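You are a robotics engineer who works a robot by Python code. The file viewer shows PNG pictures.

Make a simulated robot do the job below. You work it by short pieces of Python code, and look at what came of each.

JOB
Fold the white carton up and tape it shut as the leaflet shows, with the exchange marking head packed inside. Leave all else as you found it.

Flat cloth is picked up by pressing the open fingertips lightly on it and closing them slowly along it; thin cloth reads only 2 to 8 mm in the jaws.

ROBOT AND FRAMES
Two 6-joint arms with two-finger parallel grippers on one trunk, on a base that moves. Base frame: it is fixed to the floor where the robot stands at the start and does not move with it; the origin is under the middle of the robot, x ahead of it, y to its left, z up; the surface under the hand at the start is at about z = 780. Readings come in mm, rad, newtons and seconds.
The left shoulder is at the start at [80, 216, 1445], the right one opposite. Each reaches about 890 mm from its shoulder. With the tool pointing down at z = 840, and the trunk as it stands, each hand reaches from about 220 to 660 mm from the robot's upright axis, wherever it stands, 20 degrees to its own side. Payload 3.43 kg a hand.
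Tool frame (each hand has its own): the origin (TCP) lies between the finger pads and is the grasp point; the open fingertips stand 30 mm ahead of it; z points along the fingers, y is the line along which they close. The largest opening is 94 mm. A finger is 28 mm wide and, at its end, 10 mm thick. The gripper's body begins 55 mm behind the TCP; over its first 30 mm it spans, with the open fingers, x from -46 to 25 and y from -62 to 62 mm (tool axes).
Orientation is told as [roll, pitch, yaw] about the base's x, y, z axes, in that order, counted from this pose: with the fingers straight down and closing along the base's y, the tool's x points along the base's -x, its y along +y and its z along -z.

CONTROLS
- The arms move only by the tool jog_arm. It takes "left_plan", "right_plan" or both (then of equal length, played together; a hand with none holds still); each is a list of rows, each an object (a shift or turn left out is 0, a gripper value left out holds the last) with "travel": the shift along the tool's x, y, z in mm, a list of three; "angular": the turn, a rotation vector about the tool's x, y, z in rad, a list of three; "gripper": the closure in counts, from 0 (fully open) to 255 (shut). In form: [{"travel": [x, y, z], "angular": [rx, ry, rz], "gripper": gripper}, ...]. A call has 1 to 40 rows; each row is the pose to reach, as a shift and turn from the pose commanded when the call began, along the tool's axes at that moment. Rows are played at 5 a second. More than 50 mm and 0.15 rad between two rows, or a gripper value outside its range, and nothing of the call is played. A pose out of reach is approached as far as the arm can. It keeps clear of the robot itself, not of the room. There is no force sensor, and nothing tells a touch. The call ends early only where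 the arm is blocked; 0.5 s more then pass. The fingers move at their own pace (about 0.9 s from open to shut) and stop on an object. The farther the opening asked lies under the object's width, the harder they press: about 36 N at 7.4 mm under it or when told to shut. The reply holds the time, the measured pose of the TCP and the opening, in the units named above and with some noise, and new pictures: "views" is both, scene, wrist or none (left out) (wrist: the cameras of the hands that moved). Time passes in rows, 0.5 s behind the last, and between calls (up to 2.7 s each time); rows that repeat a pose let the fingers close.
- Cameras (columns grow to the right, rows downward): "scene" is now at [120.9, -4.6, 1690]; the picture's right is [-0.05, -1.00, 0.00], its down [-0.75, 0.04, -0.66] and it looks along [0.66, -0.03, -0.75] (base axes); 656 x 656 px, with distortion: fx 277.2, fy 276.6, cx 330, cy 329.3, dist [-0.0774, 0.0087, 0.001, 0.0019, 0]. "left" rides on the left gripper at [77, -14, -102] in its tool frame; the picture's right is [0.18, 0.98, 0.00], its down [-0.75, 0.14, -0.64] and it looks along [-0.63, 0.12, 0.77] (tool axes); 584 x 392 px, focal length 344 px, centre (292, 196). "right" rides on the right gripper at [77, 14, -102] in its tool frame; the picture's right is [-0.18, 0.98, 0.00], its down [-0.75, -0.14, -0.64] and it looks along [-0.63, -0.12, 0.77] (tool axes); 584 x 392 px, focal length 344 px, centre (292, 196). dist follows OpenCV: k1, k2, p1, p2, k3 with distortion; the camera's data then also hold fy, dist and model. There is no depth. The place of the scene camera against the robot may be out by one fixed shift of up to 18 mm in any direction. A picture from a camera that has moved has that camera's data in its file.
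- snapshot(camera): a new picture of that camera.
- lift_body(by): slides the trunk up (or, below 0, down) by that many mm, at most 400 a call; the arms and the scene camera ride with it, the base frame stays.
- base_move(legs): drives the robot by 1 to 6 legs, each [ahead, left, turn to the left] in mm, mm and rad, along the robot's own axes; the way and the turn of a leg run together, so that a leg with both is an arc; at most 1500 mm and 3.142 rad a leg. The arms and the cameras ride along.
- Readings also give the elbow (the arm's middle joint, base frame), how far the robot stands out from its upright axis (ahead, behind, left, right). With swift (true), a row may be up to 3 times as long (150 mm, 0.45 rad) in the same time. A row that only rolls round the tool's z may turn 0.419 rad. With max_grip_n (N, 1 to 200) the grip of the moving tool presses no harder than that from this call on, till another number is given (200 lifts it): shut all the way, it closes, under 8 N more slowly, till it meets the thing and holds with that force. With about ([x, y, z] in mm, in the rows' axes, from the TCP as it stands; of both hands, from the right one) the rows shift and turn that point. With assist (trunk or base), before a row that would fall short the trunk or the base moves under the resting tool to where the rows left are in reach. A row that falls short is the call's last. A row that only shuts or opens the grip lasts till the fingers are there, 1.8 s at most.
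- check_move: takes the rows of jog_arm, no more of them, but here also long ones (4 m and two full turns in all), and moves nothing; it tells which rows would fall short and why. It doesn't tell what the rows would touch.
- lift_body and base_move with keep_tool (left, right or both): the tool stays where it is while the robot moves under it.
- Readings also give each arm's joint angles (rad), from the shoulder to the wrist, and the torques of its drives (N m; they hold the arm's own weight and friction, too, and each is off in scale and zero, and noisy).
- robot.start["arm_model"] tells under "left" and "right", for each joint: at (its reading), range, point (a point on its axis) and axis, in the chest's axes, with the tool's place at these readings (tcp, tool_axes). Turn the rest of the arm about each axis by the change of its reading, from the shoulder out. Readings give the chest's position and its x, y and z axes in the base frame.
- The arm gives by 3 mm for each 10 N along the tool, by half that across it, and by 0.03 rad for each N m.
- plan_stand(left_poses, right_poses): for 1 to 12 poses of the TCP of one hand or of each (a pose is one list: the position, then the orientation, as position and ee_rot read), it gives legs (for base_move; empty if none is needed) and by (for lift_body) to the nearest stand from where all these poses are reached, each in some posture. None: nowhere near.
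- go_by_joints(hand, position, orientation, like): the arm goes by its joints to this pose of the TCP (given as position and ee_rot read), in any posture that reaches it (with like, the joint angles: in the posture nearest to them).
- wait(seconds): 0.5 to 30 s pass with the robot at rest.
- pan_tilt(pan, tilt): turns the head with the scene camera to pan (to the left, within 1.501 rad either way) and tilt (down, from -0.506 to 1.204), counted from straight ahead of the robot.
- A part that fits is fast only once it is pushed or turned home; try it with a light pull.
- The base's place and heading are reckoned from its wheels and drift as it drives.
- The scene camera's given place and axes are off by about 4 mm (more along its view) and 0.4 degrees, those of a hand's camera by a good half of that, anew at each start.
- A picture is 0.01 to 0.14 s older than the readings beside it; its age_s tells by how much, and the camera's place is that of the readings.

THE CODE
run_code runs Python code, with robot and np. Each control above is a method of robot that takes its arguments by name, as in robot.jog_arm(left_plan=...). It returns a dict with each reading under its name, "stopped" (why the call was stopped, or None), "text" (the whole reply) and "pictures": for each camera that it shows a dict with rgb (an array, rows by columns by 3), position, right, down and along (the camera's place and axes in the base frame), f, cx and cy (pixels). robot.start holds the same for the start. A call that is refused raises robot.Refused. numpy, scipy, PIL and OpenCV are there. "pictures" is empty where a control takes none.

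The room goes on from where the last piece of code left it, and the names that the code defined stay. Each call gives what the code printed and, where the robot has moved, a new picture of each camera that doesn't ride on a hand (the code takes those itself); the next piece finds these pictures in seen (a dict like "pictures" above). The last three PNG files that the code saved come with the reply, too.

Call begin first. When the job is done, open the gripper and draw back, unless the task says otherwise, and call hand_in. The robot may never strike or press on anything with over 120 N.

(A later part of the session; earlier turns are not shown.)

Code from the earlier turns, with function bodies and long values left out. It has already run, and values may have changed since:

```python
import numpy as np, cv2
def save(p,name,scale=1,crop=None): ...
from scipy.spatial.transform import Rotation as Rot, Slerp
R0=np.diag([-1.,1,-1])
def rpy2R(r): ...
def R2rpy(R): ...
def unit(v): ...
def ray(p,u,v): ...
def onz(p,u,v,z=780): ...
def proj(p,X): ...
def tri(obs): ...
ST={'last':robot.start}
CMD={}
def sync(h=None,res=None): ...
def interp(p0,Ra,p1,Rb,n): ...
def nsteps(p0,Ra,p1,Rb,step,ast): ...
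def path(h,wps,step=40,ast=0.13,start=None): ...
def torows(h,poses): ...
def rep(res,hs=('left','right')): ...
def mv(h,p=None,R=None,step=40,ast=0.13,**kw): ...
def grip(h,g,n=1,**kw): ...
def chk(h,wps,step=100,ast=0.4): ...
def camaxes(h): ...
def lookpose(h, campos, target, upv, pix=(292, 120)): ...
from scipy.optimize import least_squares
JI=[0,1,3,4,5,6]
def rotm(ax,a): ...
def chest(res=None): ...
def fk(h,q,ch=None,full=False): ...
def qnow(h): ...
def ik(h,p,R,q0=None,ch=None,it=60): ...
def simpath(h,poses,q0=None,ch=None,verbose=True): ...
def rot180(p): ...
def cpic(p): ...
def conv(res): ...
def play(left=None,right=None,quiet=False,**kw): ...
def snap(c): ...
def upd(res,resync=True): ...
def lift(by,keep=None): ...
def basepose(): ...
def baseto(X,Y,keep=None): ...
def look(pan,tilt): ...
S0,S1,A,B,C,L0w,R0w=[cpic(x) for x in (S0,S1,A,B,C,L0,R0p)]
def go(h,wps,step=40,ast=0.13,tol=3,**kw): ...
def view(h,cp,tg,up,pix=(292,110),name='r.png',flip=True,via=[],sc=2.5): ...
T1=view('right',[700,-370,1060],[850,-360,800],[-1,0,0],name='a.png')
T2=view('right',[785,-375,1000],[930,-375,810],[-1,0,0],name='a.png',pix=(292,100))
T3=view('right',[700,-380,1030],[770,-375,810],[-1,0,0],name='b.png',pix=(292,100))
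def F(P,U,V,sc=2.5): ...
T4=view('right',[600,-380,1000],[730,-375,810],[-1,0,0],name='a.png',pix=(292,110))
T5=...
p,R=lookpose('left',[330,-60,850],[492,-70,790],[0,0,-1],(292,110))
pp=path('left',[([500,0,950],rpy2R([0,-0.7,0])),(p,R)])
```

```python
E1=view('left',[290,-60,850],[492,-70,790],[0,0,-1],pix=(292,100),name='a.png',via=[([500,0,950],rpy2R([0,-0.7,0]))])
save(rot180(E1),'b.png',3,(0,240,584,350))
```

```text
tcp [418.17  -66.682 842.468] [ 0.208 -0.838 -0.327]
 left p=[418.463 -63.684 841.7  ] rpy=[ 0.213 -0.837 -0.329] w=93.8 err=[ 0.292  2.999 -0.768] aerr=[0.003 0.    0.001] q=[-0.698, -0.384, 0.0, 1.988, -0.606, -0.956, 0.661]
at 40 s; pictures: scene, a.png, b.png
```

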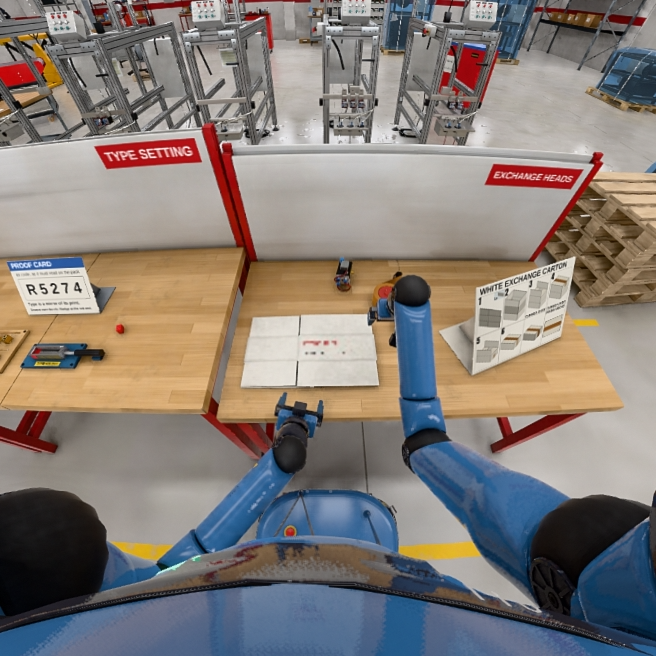

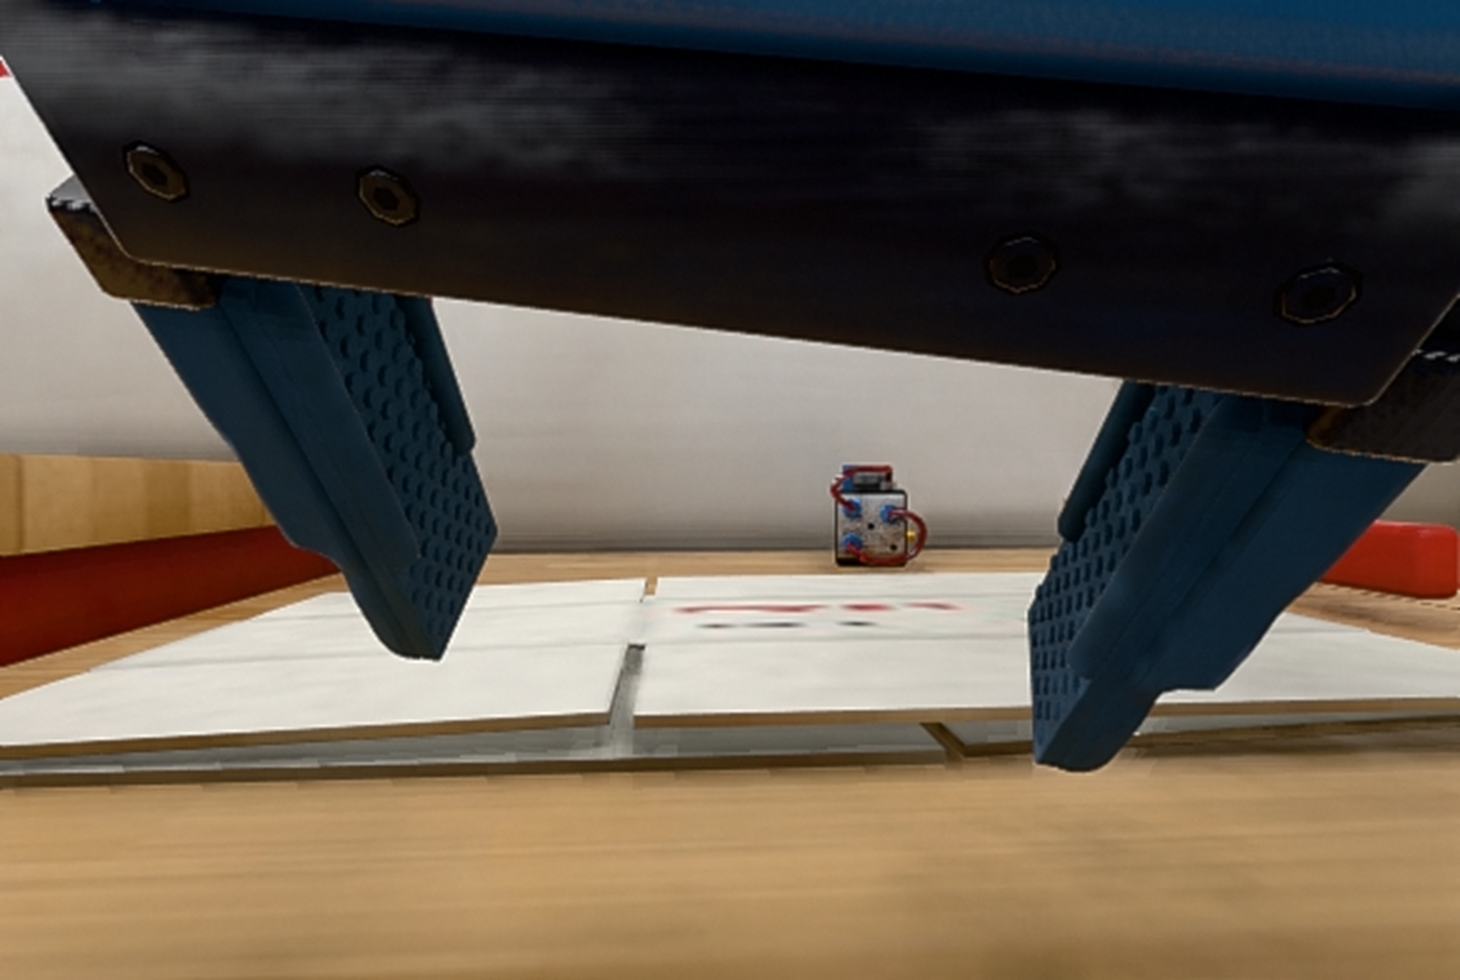

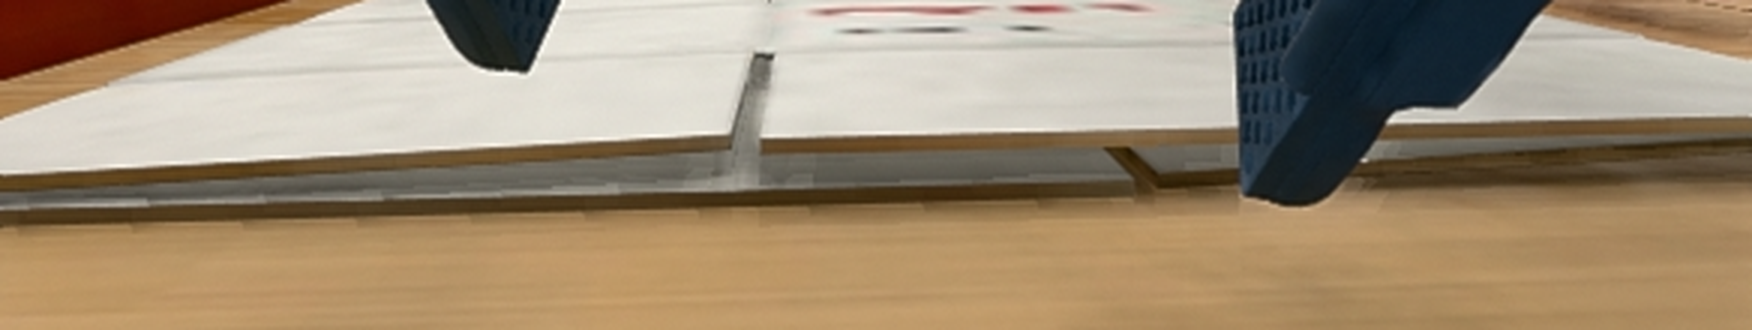

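```python
import time;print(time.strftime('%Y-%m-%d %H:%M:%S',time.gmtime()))
S3=cpic(seen['scene'])
go('left',[([480,20,960],rpy2R([0,-0.6,0]))])
baseto(80,-80)
C1=view('left',[520,90,1090],[640,90,785],[-1,0,0],name='a.png',pix=(292,100),sc=2)
C2=view('right',[520,-240,1090],[640,-240,785],[-1,0,0],name='b.png',pix=(292,100),sc=2)
```

```text
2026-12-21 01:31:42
 left p=[480.715  21.106 957.8  ] rpy=[-0.004 -0.601  0.005] w=93.8 err=[ 0.715  1.106 -2.2  ] aerr=[-0.003 -0.001  0.003] q=[-0.218, -0.143, 0.0, 2.281, -0.127, -1.548, 0.194]
chest [  78.68   -85.054 1350.5  ] heading -0.00599999999999995
tcp [593.082  89.663 984.227] [-0.009  0.049 -0.184]
left: n=6 worst=140.8 margin=0.00 jump=0.16 qend=[-0.082  0.385  1.849  0.009 -2.007 -0.087]
Traceback (most recent call last):
  File "code20", line 6, in <module>
    C1=view('left',[520,90,1090],[640,90,785],[-1,0,0],name='a.png',pix=(292,100),sc=2)
  File "code12", line 9, in view
    go(h,via+[(p,R)]);P=snap(h);save(rot180(P) if flip else P,name,sc);return P
    ~~^^^^^^^^^^^^^^^
  File "code12", line 5, in go
    simpath(h,pp);raise RuntimeError('not reachable')
                  ^^^^^^^^^^^^^^^^^^^^^^^^^^^^^^^^^^^
RuntimeError: not reachable
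at 44 s; pictures: scene
```

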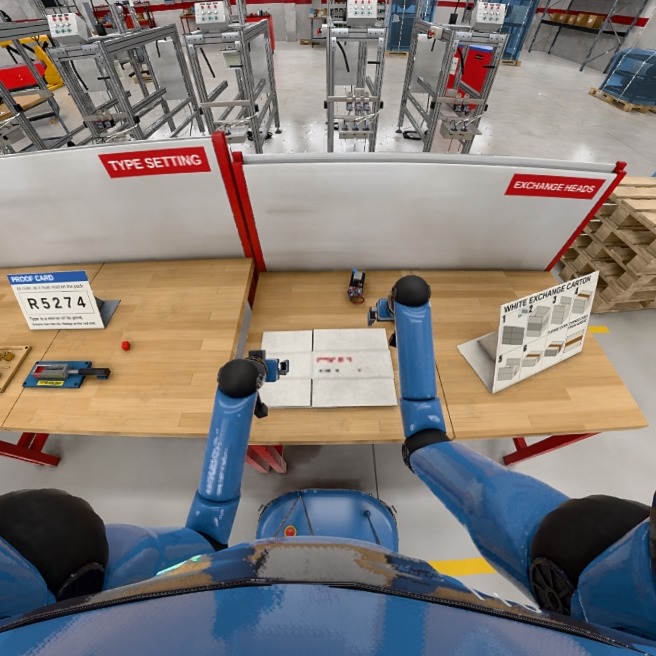

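```python
lift(120)
C1=view('left',[520,90,1090],[640,90,785],[-1,0,0],name='a.png',pix=(292,100),sc=2)
C2=view('right',[520,-240,1090],[640,-240,785],[-1,0,0],name='b.png',pix=(292,100),sc=2)
```

```text
chest [  81.28   -81.123 1471.8  ] heading -0.00599999999999995
tcp [593.082  89.663 984.227] [-0.009  0.049 -0.184]
 left p=[591.281  89.034 986.1  ] rpy=[-0.008  0.051 -0.178] w=93.8 err=[-1.8   -0.63   1.873] aerr=[0.002 0.002 0.006] q=[-0.091, 0.251, 0.0, 1.63, 0.005, -1.932, -0.077]
tcp [ 593.202 -239.417  984.311] [0.01  0.048 0.187]
 right p=[ 592.594 -239.501  985.   ] rpy=[0.005 0.048 0.185] w=94.3 err=[-0.608 -0.085  0.689] aerr=[-0.005 -0.001 -0.001] q=[-0.141, 0.265, 0.0, 1.604, 0.003, -1.92, -0.051]
at 50 s; pictures: scene, a.png, b.png
```

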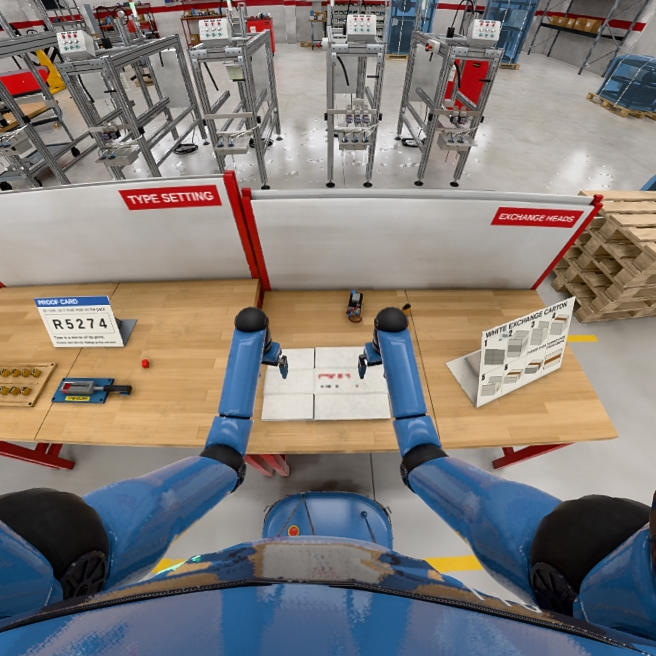

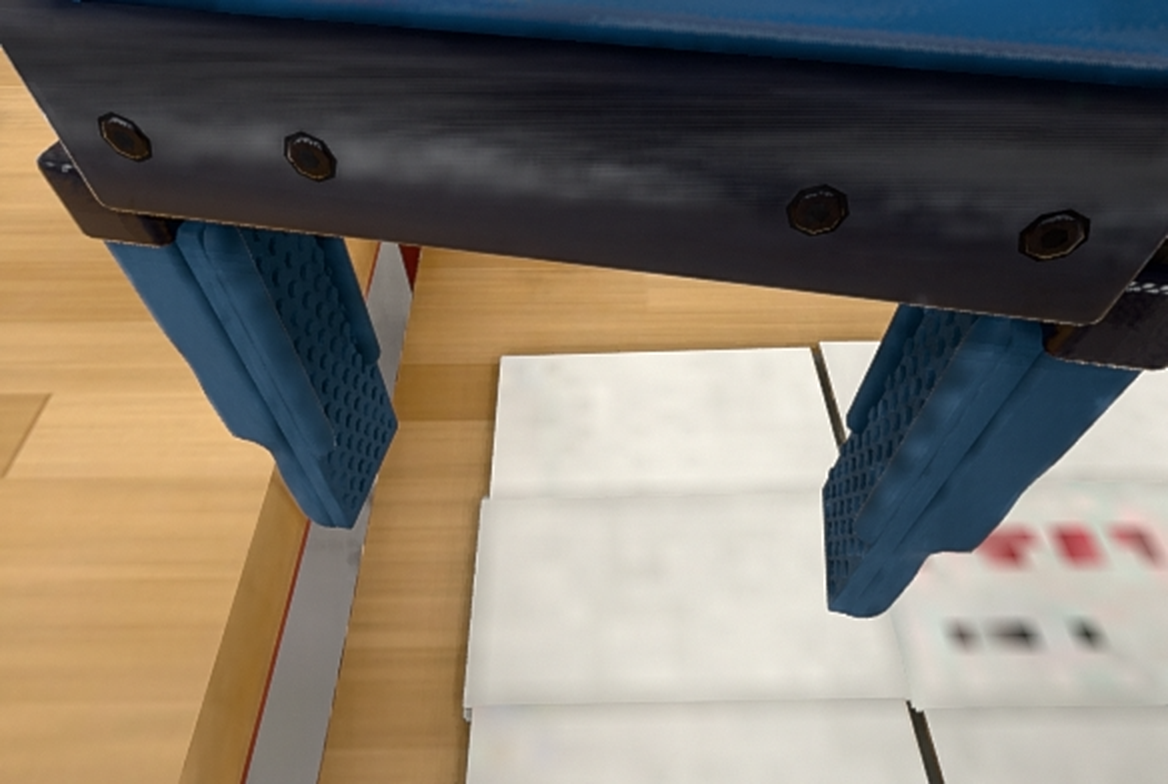

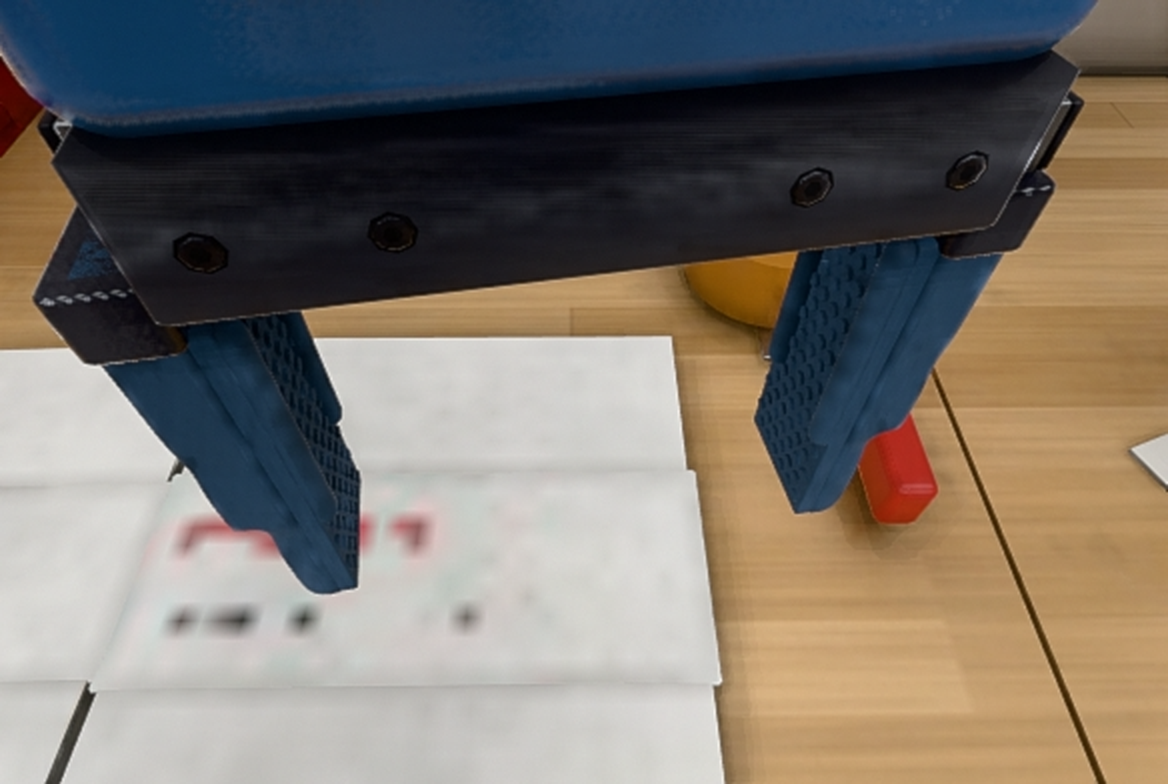

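```python
def G(P,U,V): return F(P,U,V,2)
def N2(P,U,V): return (P,U/2,V/2)
print('far left corner',tri([G(C1,500,356),N2(L0w,714,379)]))
print('far slot L',tri([G(C1,812,347),N2(L0w,426,411)]))
print('near slot root',tri([G(C1,908,702),G(C2,88,682),N2(L0w,308,93),F(E1,630,646)]))
print('left wall far',tri([G(C1,482,499),N2(L0w,722,239)]),'near',tri([G(C1,463,707),N2(L0w,722,39)]))
print('far right corner',tri([G(C2,672,336),F(T4,478,594),F(T1,503,914)]))
for n,o,z in (('L far',G(C1,500,356),787),('L wall far',G(C1,482,499),787),('L wall near',G(C1,463,707),787),('slot far',G(C1,816,345),795),('slot root',G(C1,911,705),795),('slot root R',G(C2,90,686),795),('slot root far R',G(C2,172,478),795),('R far',G(C2,672,336),795),('R wall far',G(C2,696,471),795),('R wall near',G(C2,721,684),795),('bench edge',G(C1,320,780),780),('bench edge',G(C1,420,250),780)):
    print(n,onz(*o,z))
print('near corner right',onz(R0w,759/2,183/2,795))
print('near slot',tri([F(E1,609,712),(S3,296,385.5)]), onz(*F(E1,609,712),795),onz(*F(E1,636,714),795),onz(*F(E1,945,763),780),onz(*F(E1,609,777),780))
for z in (840,850,860): print(z,onz(*G(C1,180,780),z),onz(*G(C1,275,470),z),onz(S3,206,413,z),onz(S3,245,249,z),onz(L0w,976/2,0,z))
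```

```text
far left corner (array([630.324, 111.991, 959.118]), [3.143510849806192, 3.1435108498062583])
far slot L (array([ 591.956,   50.357, 1008.111]), [0.4770834848837686, 0.47708348488372593])
near slot root (array([588.773, -40.167, 793.789]), [4.011841929826039, 5.434924889497959, 3.1471789352704267, 3.3996137056374183])
left wall far (array([ 1645.143,   444.964, -1009.149]), [1.7052669048103515, 1.705266904810488]) near (array([621.249, 165.132, 630.202]), [1.9809094248054222, 1.980909424805378])
far right corner (array([ 785.55 , -291.342,  793.83 ]), [0.6201418320166954, 0.4915016968944193, 0.3859917554725415])
L far [775.752 137.386 787.   ]
L wall far [682.799 138.82  787.   ]
L wall near [586.288 137.338 787.   ]
slot far [778.697 -43.929 795.   ]
slot root [586.673 -44.768 795.   ]
slot root R [592.187 -39.392 795.   ]
slot root far R [689.298 -37.719 795.   ]
R far [ 783.792 -291.4    795.   ]
R wall far [ 693.884 -296.371  795.   ]
R wall near [ 593.152 -296.664  795.   ]
bench edge [560.251 192.526 780.   ]
bench edge [874.367 200.036 780.   ]
near corner right [ 502.24  -294.564  795.   ]
near slot (array([485.966, -36.096, 796.227]), [4.41875014767225, 4.41875014767226]) [489.194 -40.21  795.   ] [487.177 -46.596 795.   ] [ 494.39  -121.084  780.   ] [488.584 -40.224 780.   ]
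840 [552.002 217.473 840.   ] [667.516 218.907 840.   ] [383.075 210.395 840.   ] [1095.196  222.013  840.   ] [566.642 220.987 840.   ]
850 [550.698 212.313 850.   ] [661.647 213.69  850.   ] [379.692 205.81  850.   ] [1082.299  217.272  850.   ] [564.331 216.164 850.   ]
860 [549.394 207.153 860.   ] [655.777 208.474 860.   ] [376.309 201.224 860.   ] [1069.403  212.531  860.   ] [562.02  211.341 860.   ]
at 50 s; pictures: none, as the robot has not moved
```

```python
def readn(n=5):
    rs=[conv(robot.wait(seconds=0.5)) for i in range(n)];ST['last']=rs[-1];out={}
    for h in ('left','right'):
        P=np.array([r[h+'_position'] for r in rs]);Rs=Rot.from_matrix([rpy2R(r[h+'_ee_rot']) for r in rs]);T=np.array([r[h+'_joint torques'] for r in rs])[:,JI]
        out[h]=dict(p=P.mean(0),ps=P.std(0),R=Rs.mean().as_matrix(),rs=(Rs*Rs.mean().inv()).as_rotvec().std(0),t=T.mean(0),ts=T.std(0),q=np.mean([r[h+'_joint angles'] for r in rs],0)[JI],w=np.mean([r[h+'_width'] for r in rs]))
    return out
def fsync(n=6,hs=('left','right')):
    o=readn(n)
    for h in hs: CMD[h]=(o[h]['p'],o[h]['R'])
    return o
o=fsync(12)
for h in o: print(h,o[h]['ps'],o[h]['rs'],o[h]['ts'])
CAL={'left':[],'right':[]}
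def calviews(h,sg,park):
    for (tg,yaw,el,d) in [([640,-60],0,60,330),([700,-200],-0.6*sg,55,300),([560,-60],-1.1*sg,55,290),([600,60],-0.3*sg,70,300),([780,-100],0.0,40,330),([620,-250],0.5*sg,60,280),([520,-100],0.9*sg,65,280),([520,-80],0.1*sg,75,260)]:
        t=np.array([tg[0],tg[1] if sg>0 else -140-tg[1],785.]);e=np.radians(el)
        cp=t-d*np.array([np.cos(e)*np.cos(yaw),np.cos(e)*np.sin(yaw),-np.sin(e)])
        p,R=lookpose(h,cp,t,[0,0,-1],(292,90))
        pp=path(h,[(p,R)]);w=simpath(h,pp,verbose=False)
        if w[0]>1 or w[2]>0.6 or p[2]<900: print('skip',tg,yaw,p,w[:3]);continue
        play(**{h:pp},quiet=True);robot.wait(seconds=0.5)
        ps=[snap(h) for i in range(4)];P=dict(ps[-1])
        for k in ('position','right','down','along'): P[k]=np.mean([x[k] for x in ps],0)
        CAL[h].append(P)
    go(h,[park])
parkR=([520,-480,1020],rpy2R([0,-0.3,0]));parkL=([520,300,1020],rpy2R([0,-0.3,0]))
go('right',[parkR]);calviews('left',1,parkL);calviews('right',-1,parkR)
SC=snap('scene');print(len(CAL['left']),len(CAL['right']))
```

```text
left [0.01  0.036 0.   ] [0. 0. 0.] [0.098 0.179 0.229 0.023 0.029 0.034]
right [0.01  0.036 0.   ] [0. 0. 0.] [0.144 0.131 0.158 0.023 0.023 0.016]
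 right p=[ 518.918 -481.036 1017.9  ] rpy=[ 0.003 -0.293  0.004] w=94.3 err=[-1.082 -1.036 -2.1  ] aerr=[0.003 0.007 0.005] q=[0.545, 0.033, 0.0, 1.986, 0.161, -1.766, -0.506]
 left p=[ 521.642  300.074 1020.1  ] rpy=[-0.002 -0.3   -0.006] w=93.8 err=[1.642 0.074 0.1  ] aerr=[-0.002  0.    -0.007] q=[0.524, 0.005, 0.0, 2.019, 0.152, -1.761, -0.471]
 right p=[ 519.114 -480.364 1021.2  ] rpy=[ 0.007 -0.3    0.003] w=94.3 err=[-0.886 -0.364  1.2  ] aerr=[0.007 0.    0.005] q=[0.546, 0.031, 0.0, 1.991, 0.168, -1.768, -0.506]
8 8
at 99 s; pictures: scene
```

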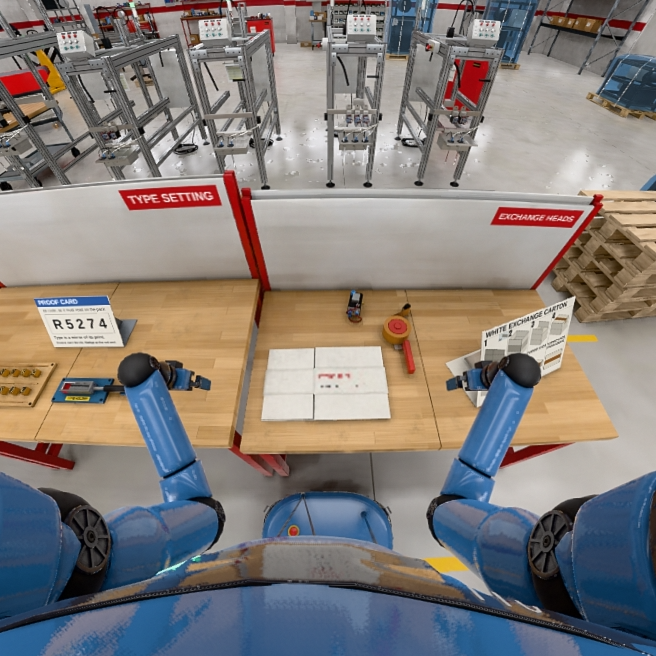

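```python
def gmask(h):
    m=np.ones((392,584),np.uint8)
    if h=='right': poly=[(0,0),(1460,0),(1460,60),(1330,260),(1150,560),(1040,670),(980,660),(930,520),(975,335),(400,405),(470,590),(460,760),(370,760),(270,670),(20,390),(0,100)]
    else: poly=[(0,0),(1460,0),(1460,500),(1230,710),(1110,790),(1020,780),(1015,600),(1090,400),(450,325),(515,530),(455,680),(370,665),(270,540),(30,220),(0,100)]
    pts=np.array([(584-x/2.5,392-y/2.5) for x,y in poly]).astype(np.int32);cv2.fillPoly(m,[pts],0);return cv2.erode(m,np.ones((5,5),np.uint8))
GM={h:gmask(h) for h in ('left','right')}
def ortho(P,z=785,box=(400,1100,-520,200),res=1.,mask=None):
    xs=np.arange(box[1],box[0],-res);ys=np.arange(box[3],box[2],-res)
    X,Y=np.meshgrid(xs,ys,indexing='ij');W=np.stack([X,Y,np.full_like(X,z,dtype=float)],-1).reshape(-1,3)-P['position']
    c=np.stack([W@P['right'],W@P['down'],W@P['along']],1);x=c[:,0]/c[:,2];y=c[:,1]/c[:,2]
    if P.get('dist') is not None:
        k1,k2,p1,p2,k3=P['dist'];r2=x*x+y*y;f=1+k1*r2+k2*r2*r2
        x,y=x*f+2*p1*x*y+p2*(r2+2*x*x),y*f+p1*(r2+2*y*y)+2*p2*x*y
    u=(P['f']*x+P['cx']-0.5).reshape(X.shape).astype(np.float32);v=(P.get('fy',P['f'])*y+P['cy']-0.5).reshape(X.shape).astype(np.float32)
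    u[(c[:,2]<10).reshape(X.shape)]=-99
    im=cv2.remap(P['rgb'],u,v,cv2.INTER_CUBIC);m=cv2.remap(mask if mask is not None else np.ones(P['rgb'].shape[:2],np.uint8),u,v,cv2.INTER_NEAREST)
    return im,m,u+0.5,v+0.5
IM=[(h,P) for h in ('left','right') for P in CAL[h]]+[('scene',SC)]
OR=[ortho(P,mask=GM.get(h)) for h,P in IM]
def hp(im):
    g=np.log(cv2.cvtColor(im,cv2.COLOR_RGB2GRAY).astype(np.float32)+20);return cv2.GaussianBlur(g,(0,0),1.2)-cv2.GaussianBlur(g,(0,0),8)
HP=[hp(o[0]) for o in OR];MK=[cv2.erode(o[1],np.ones((41,41),np.uint8),borderValue=0) for o in OR]
tracks=[];used=np.zeros(HP[0].shape,np.uint8)
for i in range(len(IM)-1):
    pts=cv2.goodFeaturesToTrack(HP[i],60,0.002,14,mask=(MK[i]&(1-used)),blockSize=9)
    if pts is None: continue
    for x,y in pts[:,0].astype(int):
        T=HP[i][y-12:y+13,x-12:x+13];tr=[(i,OR[i][2][y,x],OR[i][3][y,x])]
        for j in range(len(IM)):
            if j==i or not MK[j][y,x] or y<24 or x<24: continue
            Sx=HP[j][y-22:y+23,x-22:x+23]
            if Sx.shape!=(45,45): continue
            c=cv2.matchTemplate(Sx,T,cv2.TM_CCOEFF_NORMED);b,a=np.unravel_index(c.argmax(),c.shape)
            if c[b,a]<0.85 or a in(0,20) or b in(0,20): continue
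            c2=c.copy();c2[max(0,b-3):b+4,max(0,a-3):a+4]=-1
            if c2.max()>c[b,a]-0.06: continue
            dx=0.5*(c[b,a-1]-c[b,a+1])/(c[b,a-1]-2*c[b,a]+c[b,a+1]);dy=0.5*(c[b-1,a]-c[b+1,a])/(c[b-1,a]-2*c[b,a]+c[b+1,a])
            xx,yy=x+a-10+dx,y+b-10+dy
            tr.append((j,cv2.getRectSubPix(OR[j][2],(1,1),(float(xx),float(yy)))[0,0],cv2.getRectSubPix(OR[j][3],(1,1),(float(xx),float(yy)))[0,0]))
        if len(tr)>=3: tracks.append(tr);cv2.circle(used,(x,y),8,1,-1)
print(len(tracks),np.bincount([o[0] for t in tracks for o in t]))
CI={'left':0,'right':1,'scene':2}
obs=np.array([(k,j) for k,t in enumerate(tracks) for j,u,v in t]);
def nrm(P,u,v):
    d=ray(P,u,v);return [d@P['right']/(d@P['along']),d@P['down']/(d@P['along'])]
xy=np.array([nrm(IM[j][1],u,v) for t in tracks for j,u,v in t])
X0=np.array([tri([(IM[j][1],u,v) for j,u,v in t])[0] for t in tracks])
def CR(P):
    U,_,Vt=np.linalg.svd(np.stack([P['right'],P['down'],P['along']],1));return U@Vt
Rs0=np.array([CR(P) for h,P in IM]);ps0=np.array([P['position'] for h,P in IM]);ci=np.array([CI[h] for h,P in IM]);nI=len(IM)
def resid(x):
    c=x[:18].reshape(3,6);n=x[18:18+6*nI].reshape(nI,6);X=X0+x[18+6*nI:].reshape(-1,3)
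    d=c[ci]+n
    Rs=Rs0@Rot.from_rotvec(d[:,3:]*1e-3).as_matrix();ps=ps0+np.einsum('nij,nj->ni',Rs0,d[:,:3])
    q=np.einsum('nji,nj->ni',Rs[obs[:,1]],X[obs[:,0]]-ps[obs[:,1]])
    r=(q[:,:2]/q[:,2:]-xy)*344/0.5
    r=np.sign(r)*np.sqrt(2*(np.sqrt(1+r*r)-1))
    return np.r_[r.ravel(),(c/np.array([[2.5]*3+[4]*3]*2+[[9]*3+[7]*3])).ravel(),(n/np.array([.7]*3+[2.5]*3)).ravel(),(X[:,2]-786)/30]
sol=least_squares(resid,np.zeros(18+6*nI+3*len(X0)),max_nfev=40)
cc=sol.x[:18].reshape(3,6);print(cc);print('per image sd',sol.x[18:18+6*nI].reshape(nI,6).std(0),'res',np.median(np.abs(sol.fun[:2*len(obs)]))*0.5)
print('sd',np.sqrt(np.diag(np.linalg.inv(sol.jac.T@sol.jac)))[:18].reshape(3,6))
XX=X0+sol.x[18+6*nI:].reshape(-1,3);print(np.round(XX[np.argsort(XX[:,2])],1)[::2])
```

```text
84 [43  5 35  3  6 15 37 33 58  5 35 20  6 18 35 39  2]
[[ 1.743  0.558  5.6   -0.366  1.531  2.763]
 [-1.828 -0.833 -5.681  0.112 -4.061 -4.999]
 [ 6.421 -5.629  3.265  3.963  2.321 -2.714]]
per image sd [0.395 0.208 0.606 0.861 1.169 0.686] res 0.08263744373003212
sd [[0.645 1.04  0.888 1.983 2.104 1.918]
 [0.664 1.031 0.891 1.863 2.078 1.917]
 [5.975 6.062 7.455 5.586 5.522 6.616]]
[[ 581.7  122.2  787.3]
 [ 695.7  108.8  788.5]
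 [ 684.7  138.4  789.4]
 [ 644.4   58.8  790.8]
 [ 503.   -34.2  793.4]
 [ 600.1  -38.2  793.6]
 [ 608.9  -19.5  793.7]
 [ 583.5  -40.9  793.7]
 [ 584.7  -41.2  793.8]
 [ 588.3  -27.5  793.8]
 [ 588.9  -28.7  793.9]
 [ 498.9  -47.8  794. ]
 [ 498.5  -48.6  794. ]
 [ 501.5  -52.2  794.1]
 [ 601.7  -39.   794.1]
 [ 767.1  -24.2  794.2]
 [ 644.9 -202.8  794.3]
 [ 630.9  -20.7  794.4]
 [ 632.1 -102.8  794.4]
 [ 615.4  -88.8  794.4]
 [ 615.9  -97.4  794.4]
 [ 615.8 -121.2  794.4]
 [ 615.5  -67.2  794.4]
 [ 772.8  -30.5  794.5]
 [ 565.2  -90.5  794.5]
 [ 779.7  -25.7  794.5]
 [ 645.3 -119.3  794.5]
 [ 646.7 -148.7  794.6]
 [ 627.  -218.   794.6]
 [ 660.4 -130.1  794.6]
 [ 629.4 -218.1  794.6]
 [ 551.6 -110.4  794.6]
 [ 660.8 -129.5  794.7]
 [ 647.3  -57.8  794.7]
 [ 593.9  -60.2  794.7]
 [ 651.  -102.2  794.7]
 [ 634.   -89.4  794.7]
 [ 615.5  -88.7  794.7]
 [ 688.3  -39.2  794.8]
 [ 648.8 -165.3  794.8]
 [ 646.5 -118.4  794.9]
 [ 670.5 -199.5  795.1]]
at 99 s; pictures: none, as the robot has not moved
```

```python
CC={k:cc[v] for k,v in CI.items()}
def fixcam(P,h):
    if P.get('fixed'): return P
    P=dict(P);R=CR(P);d=CC[h];P['position']=P['position']+R@d[:3];R=R@Rot.from_rotvec(d[3:]*1e-3).as_matrix()
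    P['right'],P['down'],P['along']=R.T;P['fixed']=True;P['cam']=h;return P
def snap(c): return fixcam(cpic(robot.snapshot(camera=c)['pictures'][c]),c)
T1,T2,T3,T4,T5,C2=[fixcam(x,'right') for x in (T1,T2,T3,T4,T5,C2)];C1,E1=[fixcam(x,'left') for x in (C1,E1)]
CAL={h:[fixcam(P,h) for P in CAL[h]] for h in CAL};SC=fixcam(SC,'scene')
def grid(im,box,res,step=50):
    im=im.copy()
    for X in range(int(np.ceil(box[0]/step)*step),box[1]+1,step):
        y=int(round((box[1]-X)/res));cv2.line(im,(0,y),(12,y),(0,0,255),1);cv2.putText(im,str(X),(14,y+4),0,0.45,(0,0,255),1)
        for Y in range(int(np.ceil(box[2]/step)*step),box[3]+1,step):
            cv2.drawMarker(im,(int(round((box[3]-Y)/res)),y),(0,0,255),0,5)
    for Y in range(int(np.ceil(box[2]/step)*step),box[3]+1,step):
        x=int(round((box[3]-Y)/res));cv2.putText(im,str(Y),(x-14,14),0,0.45,(0,0,255),1)
    return im
def mosaic(Ps,z,box,res=0.5):
    os_=[ortho(P,z,box,res,GM.get(P['cam'])) for P in Ps];A_=np.array([np.where(o[1][...,None]>0,o[0],np.nan) for o in os_],np.float32)
    import warnings
    with warnings.catch_warnings():
        warnings.simplefilter('ignore');return grid(np.nan_to_num(np.nanmedian(A_,0)).astype(np.uint8),box,res)
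save(mosaic(CAL['left']+CAL['right'],793,(460,820,-340,180)),'a.png')
print('roller top',tri([F(T1,880,414),F(T2,885,584),F(T5,574,541)]))
print('blade tip top',tri([F(T1,818,439),F(T2,797,615),F(T5,561,575)]))
print('hub top',tri([F(T1,733,636),F(T3,677,419),F(T5,778,691),F(T4,690,364)]))
print('plate corner',tri([F(T1,696,949),F(T3,640,737),F(T4,653,626),F(T5,1023,962)]))
for n,o,z in (('L far',G(C1,500,356),787),('L wall far',G(C1,482,499),787),('L wall near',G(C1,463,707),787),('slot far',G(C1,816,345),794.5),('slot root',G(C1,911,705),794.5),('slot root R',G(C2,90,686),794.5),('slot root far R',G(C2,172,478),794.5),('R far',G(C2,672,336),794.5),('R wall far',G(C2,696,471),794.5),('R wall near',G(C2,721,684),794.5)):
    print(n,onz(*o,z))
print('left bench',tri([G(C1,49,395),(SC,196,360)]))
```

```text
roller top (array([ 956.77 , -422.406,  837.206]), [0.6805029054029712, 0.6110477324390161, 1.2404105253296864])
blade tip top (array([ 944.481, -396.845,  837.15 ]), [1.849183868076627, 0.4165074208546693, 2.221617578030836])
hub top (array([ 849.944, -363.397,  839.526]), [0.7667517436880754, 0.2429526851111505, 1.8452801199571884, 1.6326538182811883])
plate corner (array([ 775.369, -351.395,  786.888]), [0.8845861392022958, 0.16092157126099238, 0.960915142267787, 1.1261869126321598])
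L far [776.455 139.055 787.   ]
L wall far [684.67  140.584 787.   ]
L wall near [589.384 139.237 787.   ]
slot far [779.026 -39.933 794.5  ]
slot root [589.504 -40.485 794.5  ]
slot root R [588.559 -40.778 794.5  ]
slot root far R [686.721 -38.952 794.5  ]
R far [ 784.049 -295.551  794.5  ]
R wall far [ 692.717 -300.75   794.5  ]
R wall near [ 590.342 -301.208  794.5  ]
left bench (array([786.891, 460.571, 710.434]), [15.880222596886147, 15.880222596886002])
at 99 s; pictures: a.png
```

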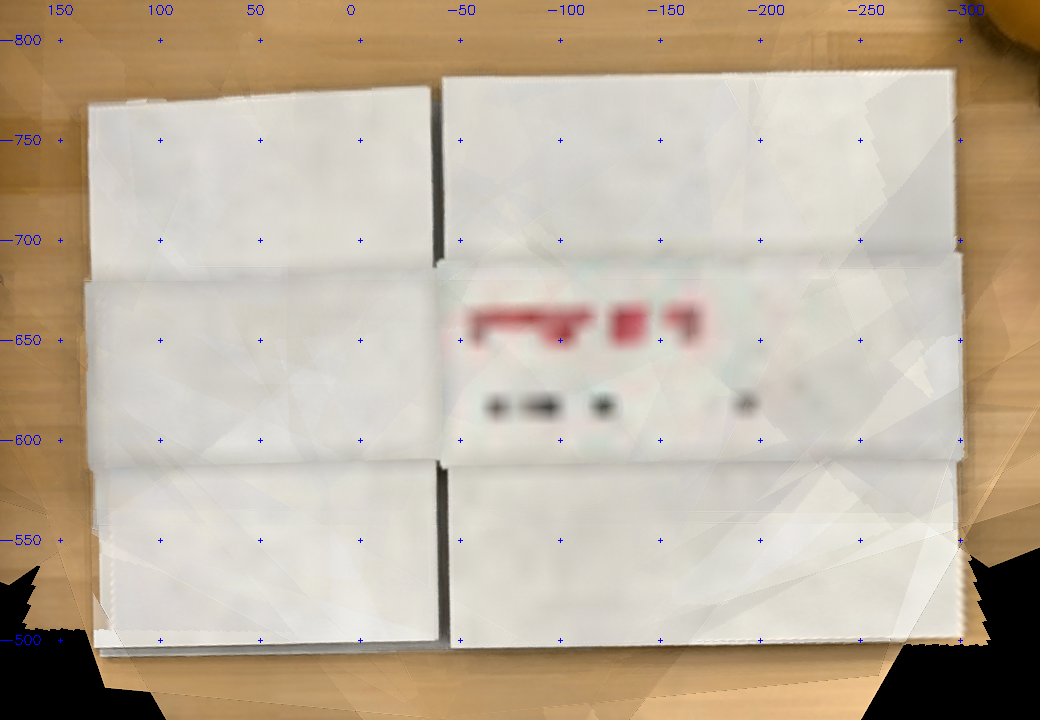

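```python
def Rx(a): return rotm(np.array([1.,0,0]),a)
def Ry(a): return rotm(np.array([0,1.,0]),a)
def Rz(a): return rotm(np.array([0,0,1.]),a)
D=np.radians
def at(pt,R,tp): return (np.array(pt,float)-R@np.array(tp,float),R)   # pose that puts tool point tp at pt
def tq(h): return np.array(ST['last'][h+'_joint torques'])[JI]
def pos(h): return np.array(ST['last'][h+'_position'])
def rot(h): return rpy2R(ST['last'][h+'_ee_rot'])
def tp(h,x): return pos(h)+rot(h)@np.array(x,float)
PADR=[0,-47,30]
Rr=Rx(D(20))@R0
go('right',[([600,-380,950],Rr),at([641,-315,830],Rr,PADR)])
go('right',[at([641,-315,792],Rr,PADR)],step=15)
for z in np.arange(790,780,-1.):
    mv('right',*at([641,-315,z],Rr,PADR),quiet=True)
    e=tp('right',PADR)
    print(z,e,tq('right'))
    if e[2]-z>3: break
mv('right',*at([641,-315,792],Rr,PADR))
```

```text
right p=[ 638.862 -279.513  874.8  ] rpy=[0.355 0.001 0.003] w=94.3 err=[-2.138  1.582  0.534] aerr=[0.006 0.001 0.003] q=[0.103, 0.396, 0.0, 1.023, 0.353, -1.47, -0.157]
 right p=[ 639.363 -281.012  836.3  ] rpy=[0.355 0.003 0.003] w=94.3 err=[-1.637  0.083  0.034] aerr=[0.006 0.003 0.003] q=[0.105, 0.454, 0.0, 0.805, 0.363, -1.319, -0.216]
790.0 [ 639.856 -315.302  790.034] [ 0.41 14.5   6.41  0.49 -0.26  0.03]
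789.0 [ 638.664 -314.747  790.134] [-0.09 15.72  5.93  0.56 -0.09 -0.07]
788.0 [ 638.98  -314.734  789.734] [ 0.16 15.56  5.91  0.54 -0.07  0.  ]
787.0 [ 640.324 -315.125  787.534] [ 0.09 15.35  6.14  0.56 -0.07 -0.01]
786.0 [ 640.328 -315.881  786.934] [-0.02 15.56  6.28  0.52 -0.12  0.  ]
785.0 [ 639.724 -314.326  786.734] [ 0.17 16.09  5.97  0.55 -0.05 -0.04]
784.0 [ 640.136 -314.341  786.234] [ 0.16 15.5   6.    0.57 -0.04  0.02]
783.0 [ 640.027 -313.998  782.434] [ 0.17 15.55  6.02  0.55 -0.12 -0.01]
782.0 [ 639.615 -313.982  782.434] [ 0.25 14.62  6.18  0.45 -0.23  0.05]
781.0 [ 639.441 -314.043  782.301] [-0.26 14.63  5.01  0.26 -0.04  0.02]
 right p=[ 639.527 -281.164  836.1  ] rpy=[0.353 0.004 0.002] w=94.3 err=[-1.473 -0.069 -0.166] aerr=[0.004 0.004 0.002] q=[0.103, 0.454, 0.0, 0.806, 0.363, -1.321, -0.215]
at 107 s; pictures: scene
```

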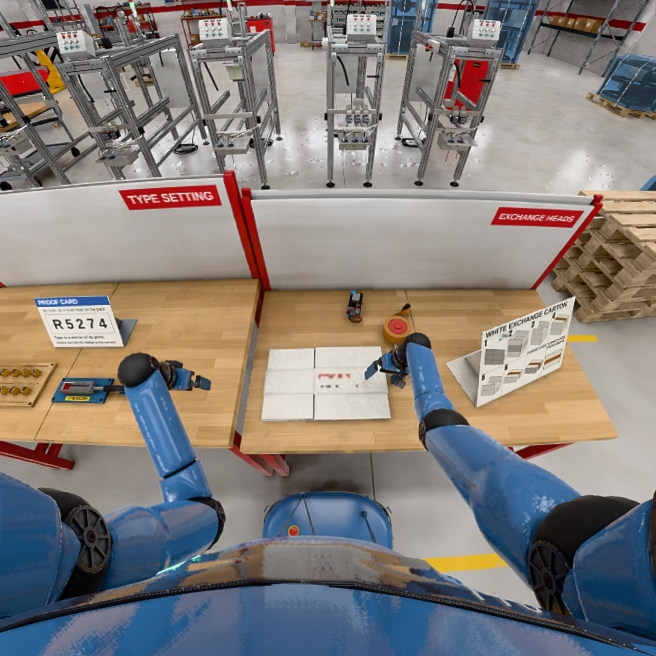

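```python
Rl=Rz(D(-89.2))@R0
grip('left',106,n=3,quiet=True)
go('left',[([600,170,980],Rl),([637,159,900],Rl)])
go('left',[([637,159,822],Rl)],step=15)
P=snap('left');save(rot180(P),'a.png',2)
for z in np.arange(816,808,-1.):
    mv('left',[637,159,z],quiet=True)
    e=pos('left');print(z,e,tq('left'))
    if e[2]-z>3: break
P=snap('right');save(rot180(P),'b.png',2)
```

```text
left p=[636.694 159.246 899.5  ] rpy=[ 0.     0.003 -1.558] w=55.1 err=[-0.306  0.246 -0.5  ] aerr=[ 0.003  0.    -0.001] q=[0.061, 0.342, 0.0, 1.227, -0.002, -1.571, -1.613]
 left p=[637.691 158.018 820.9  ] rpy=[ 0.     0.003 -1.558] w=55.1 err=[ 0.691 -0.982 -1.1  ] aerr=[ 0.003  0.    -0.001] q=[0.061, 0.419, 0.0, 0.852, -0.002, -1.272, -1.611]
816.0 [637.062 158.722 815.2  ] [ 1.07 16.41  5.82  0.08  0.12 -0.09]
815.0 [637.486 158.39  813.8  ] [ 1.28 15.97  5.78  0.01  0.09 -0.04]
814.0 [637.322 158.542 813.1  ] [ 1.1  16.31  6.02  0.02  0.   -0.07]
813.0 [638.726 159.071 812.8  ] [ 1.21 15.41  6.53  0.1   0.06 -0.09]
812.0 [638.218 159.115 812.   ] [ 0.97 15.79  6.16  0.08  0.1  -0.05]
811.0 [638.066 158.951 810.7  ] [ 1.08 15.31  5.91  0.05  0.04 -0.09]
810.0 [638.19  159.019 810.7  ] [ 1.05 16.14  5.6   0.07  0.25 -0.12]
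809.0 [638.19  159.019 810.6  ] [ 1.25 15.06  4.73  0.19  0.46 -0.09]
at 118 s; pictures: scene, a.png, b.png
```

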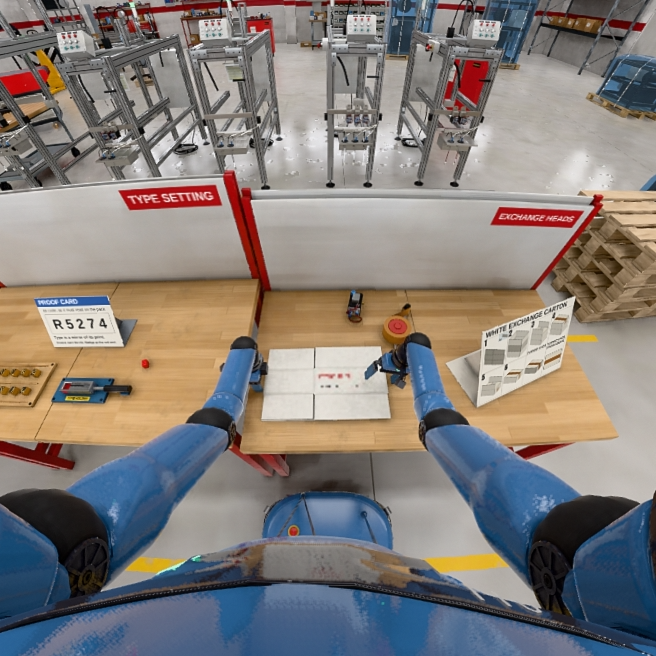

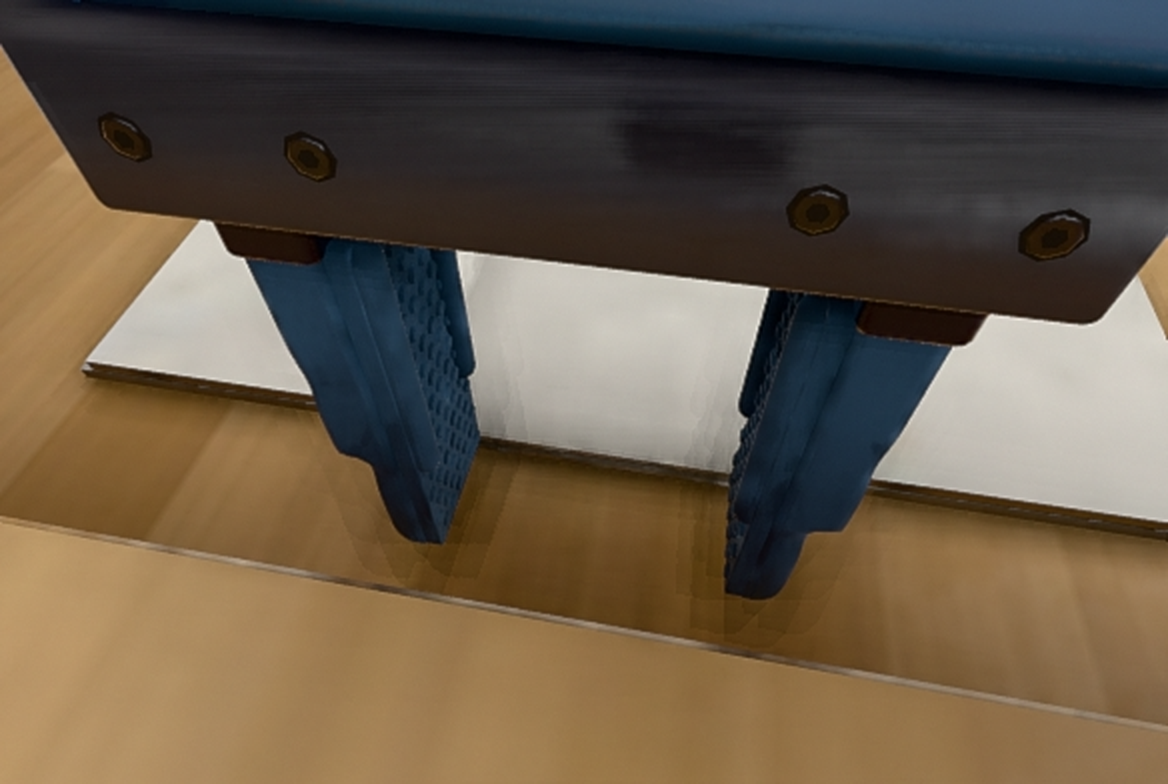

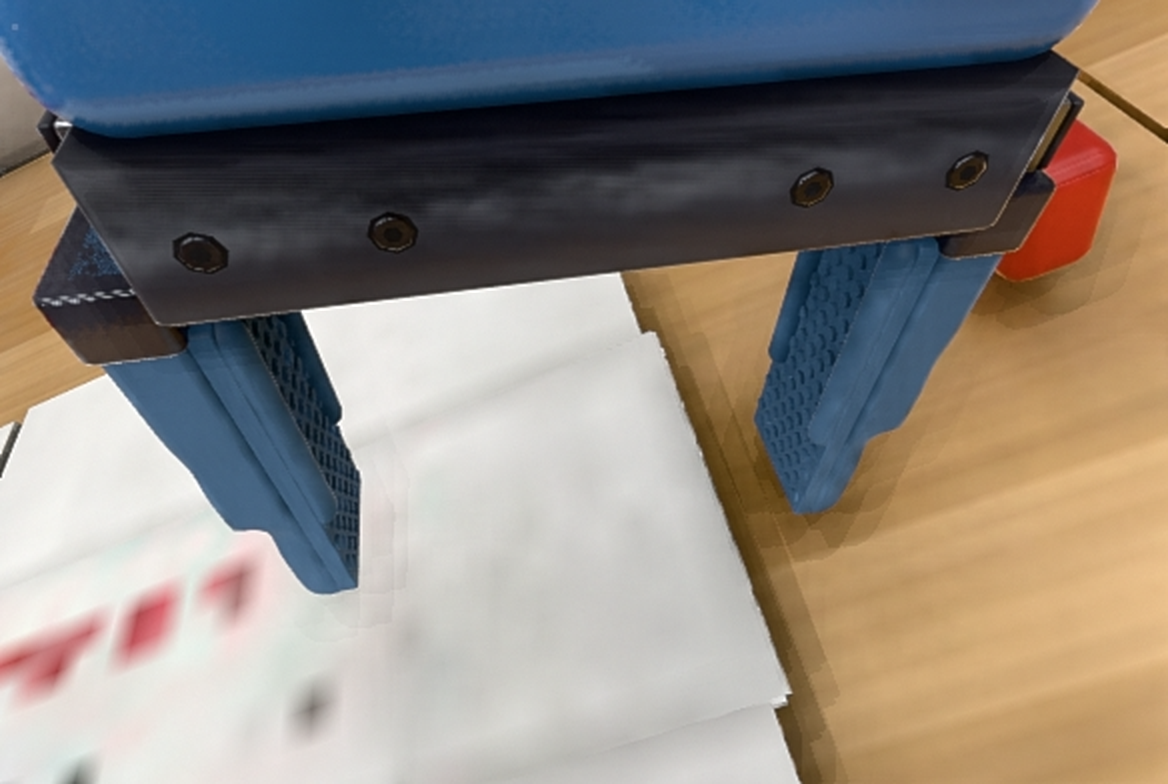

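```python
mv('left',[637,159,811],quiet=True)
go('right',[at([642,-312,783.5],Rr,PADR)],step=5)
for y in np.arange(-304,-286,1.5):
    mv('right',*at([642,y,783.5],Rr,PADR),quiet=True)
    e=tp('right',PADR);t=tq('left');print(y,e,tq('right'),pos('left'),t)
    if abs(t[3]-0.08)>0.6 or e[1]-y<-2.5: break
P=snap('right');save(rot180(P),'b.png',1.5);P=snap('left');save(rot180(P),'a.png',1.5)
```

```text
right p=[ 640.713 -277.447  828.8  ] rpy=[0.355 0.001 0.003] w=94.3 err=[-1.287  0.648  1.034] aerr=[0.006 0.001 0.003] q=[0.096, 0.475, 0.0, 0.744, 0.368, -1.278, -0.225]
-304.0 [ 640.507 -302.938  784.935] [ 0.23 15.59  5.93  0.55 -0.11  0.03] [636.994 158.846 811.8  ] [ 1.29 15.62  6.06  0.11  0.09 -0.09]
-302.5 [ 640.543 -303.29   784.868] [ 0.45 15.5   5.95  0.54 -0.16 -0.03] [637.006 158.53  811.8  ] [ 1.05 15.99  5.74  0.07  0.02 -0.1 ]
-301.0 [ 641.362 -301.549  783.768] [-0.22 15.01  6.22  0.42 -0.16  0.06] [636.966 158.75  811.8  ] [ 1.11 15.78  6.1   0.07  0.02 -0.09]
-299.5 [ 640.7   -299.169  783.668] [ 0.02 15.74  5.72  0.47 -0.12 -0.01] [636.938 158.654 811.8  ] [ 1.16 15.53  5.93  0.08  0.06 -0.1 ]
-298.0 [ 641.655 -297.677  783.868] [-0.4  15.04  6.59  0.57 -0.23  0.07] [637.006 158.53  811.8  ] [ 1.19 15.65  6.16  0.09  0.03 -0.1 ]
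-296.5 [ 640.946 -296.533  783.168] [-0.31 15.75  6.    0.59 -0.12 -0.01] [636.91  158.558 811.8  ] [ 0.97 15.44  5.84  0.06  0.04 -0.04]
-295.0 [ 641.456 -294.833  784.468] [-0.26 14.93  6.52  0.6  -0.2   0.07] [636.938 158.654 811.8  ] [ 0.87 15.68  6.05  0.08  0.04 -0.09]
-293.5 [ 641.199 -293.925  784.968] [-1.31 15.54  6.    0.84 -0.06 -0.01] [636.994 158.846 811.8  ] [ 0.97 15.65  6.37  0.22  0.   -0.05]
-292.0 [ 641.407 -293.658  784.935] [-1.83 15.51  5.84  1.09 -0.09  0.09] [636.83  158.998 811.8  ] [ 0.26 15.77  6.2   0.51 -0.03 -0.04]
-290.5 [ 642.052 -292.651  785.073] [-2.72 14.79  6.2   1.7  -0.31  0.05] [637.649 160.738 810.3  ] [-1.76 16.09  5.42  1.13  0.04 -0.09]
at 124 s; pictures: scene, b.png, a.png
```

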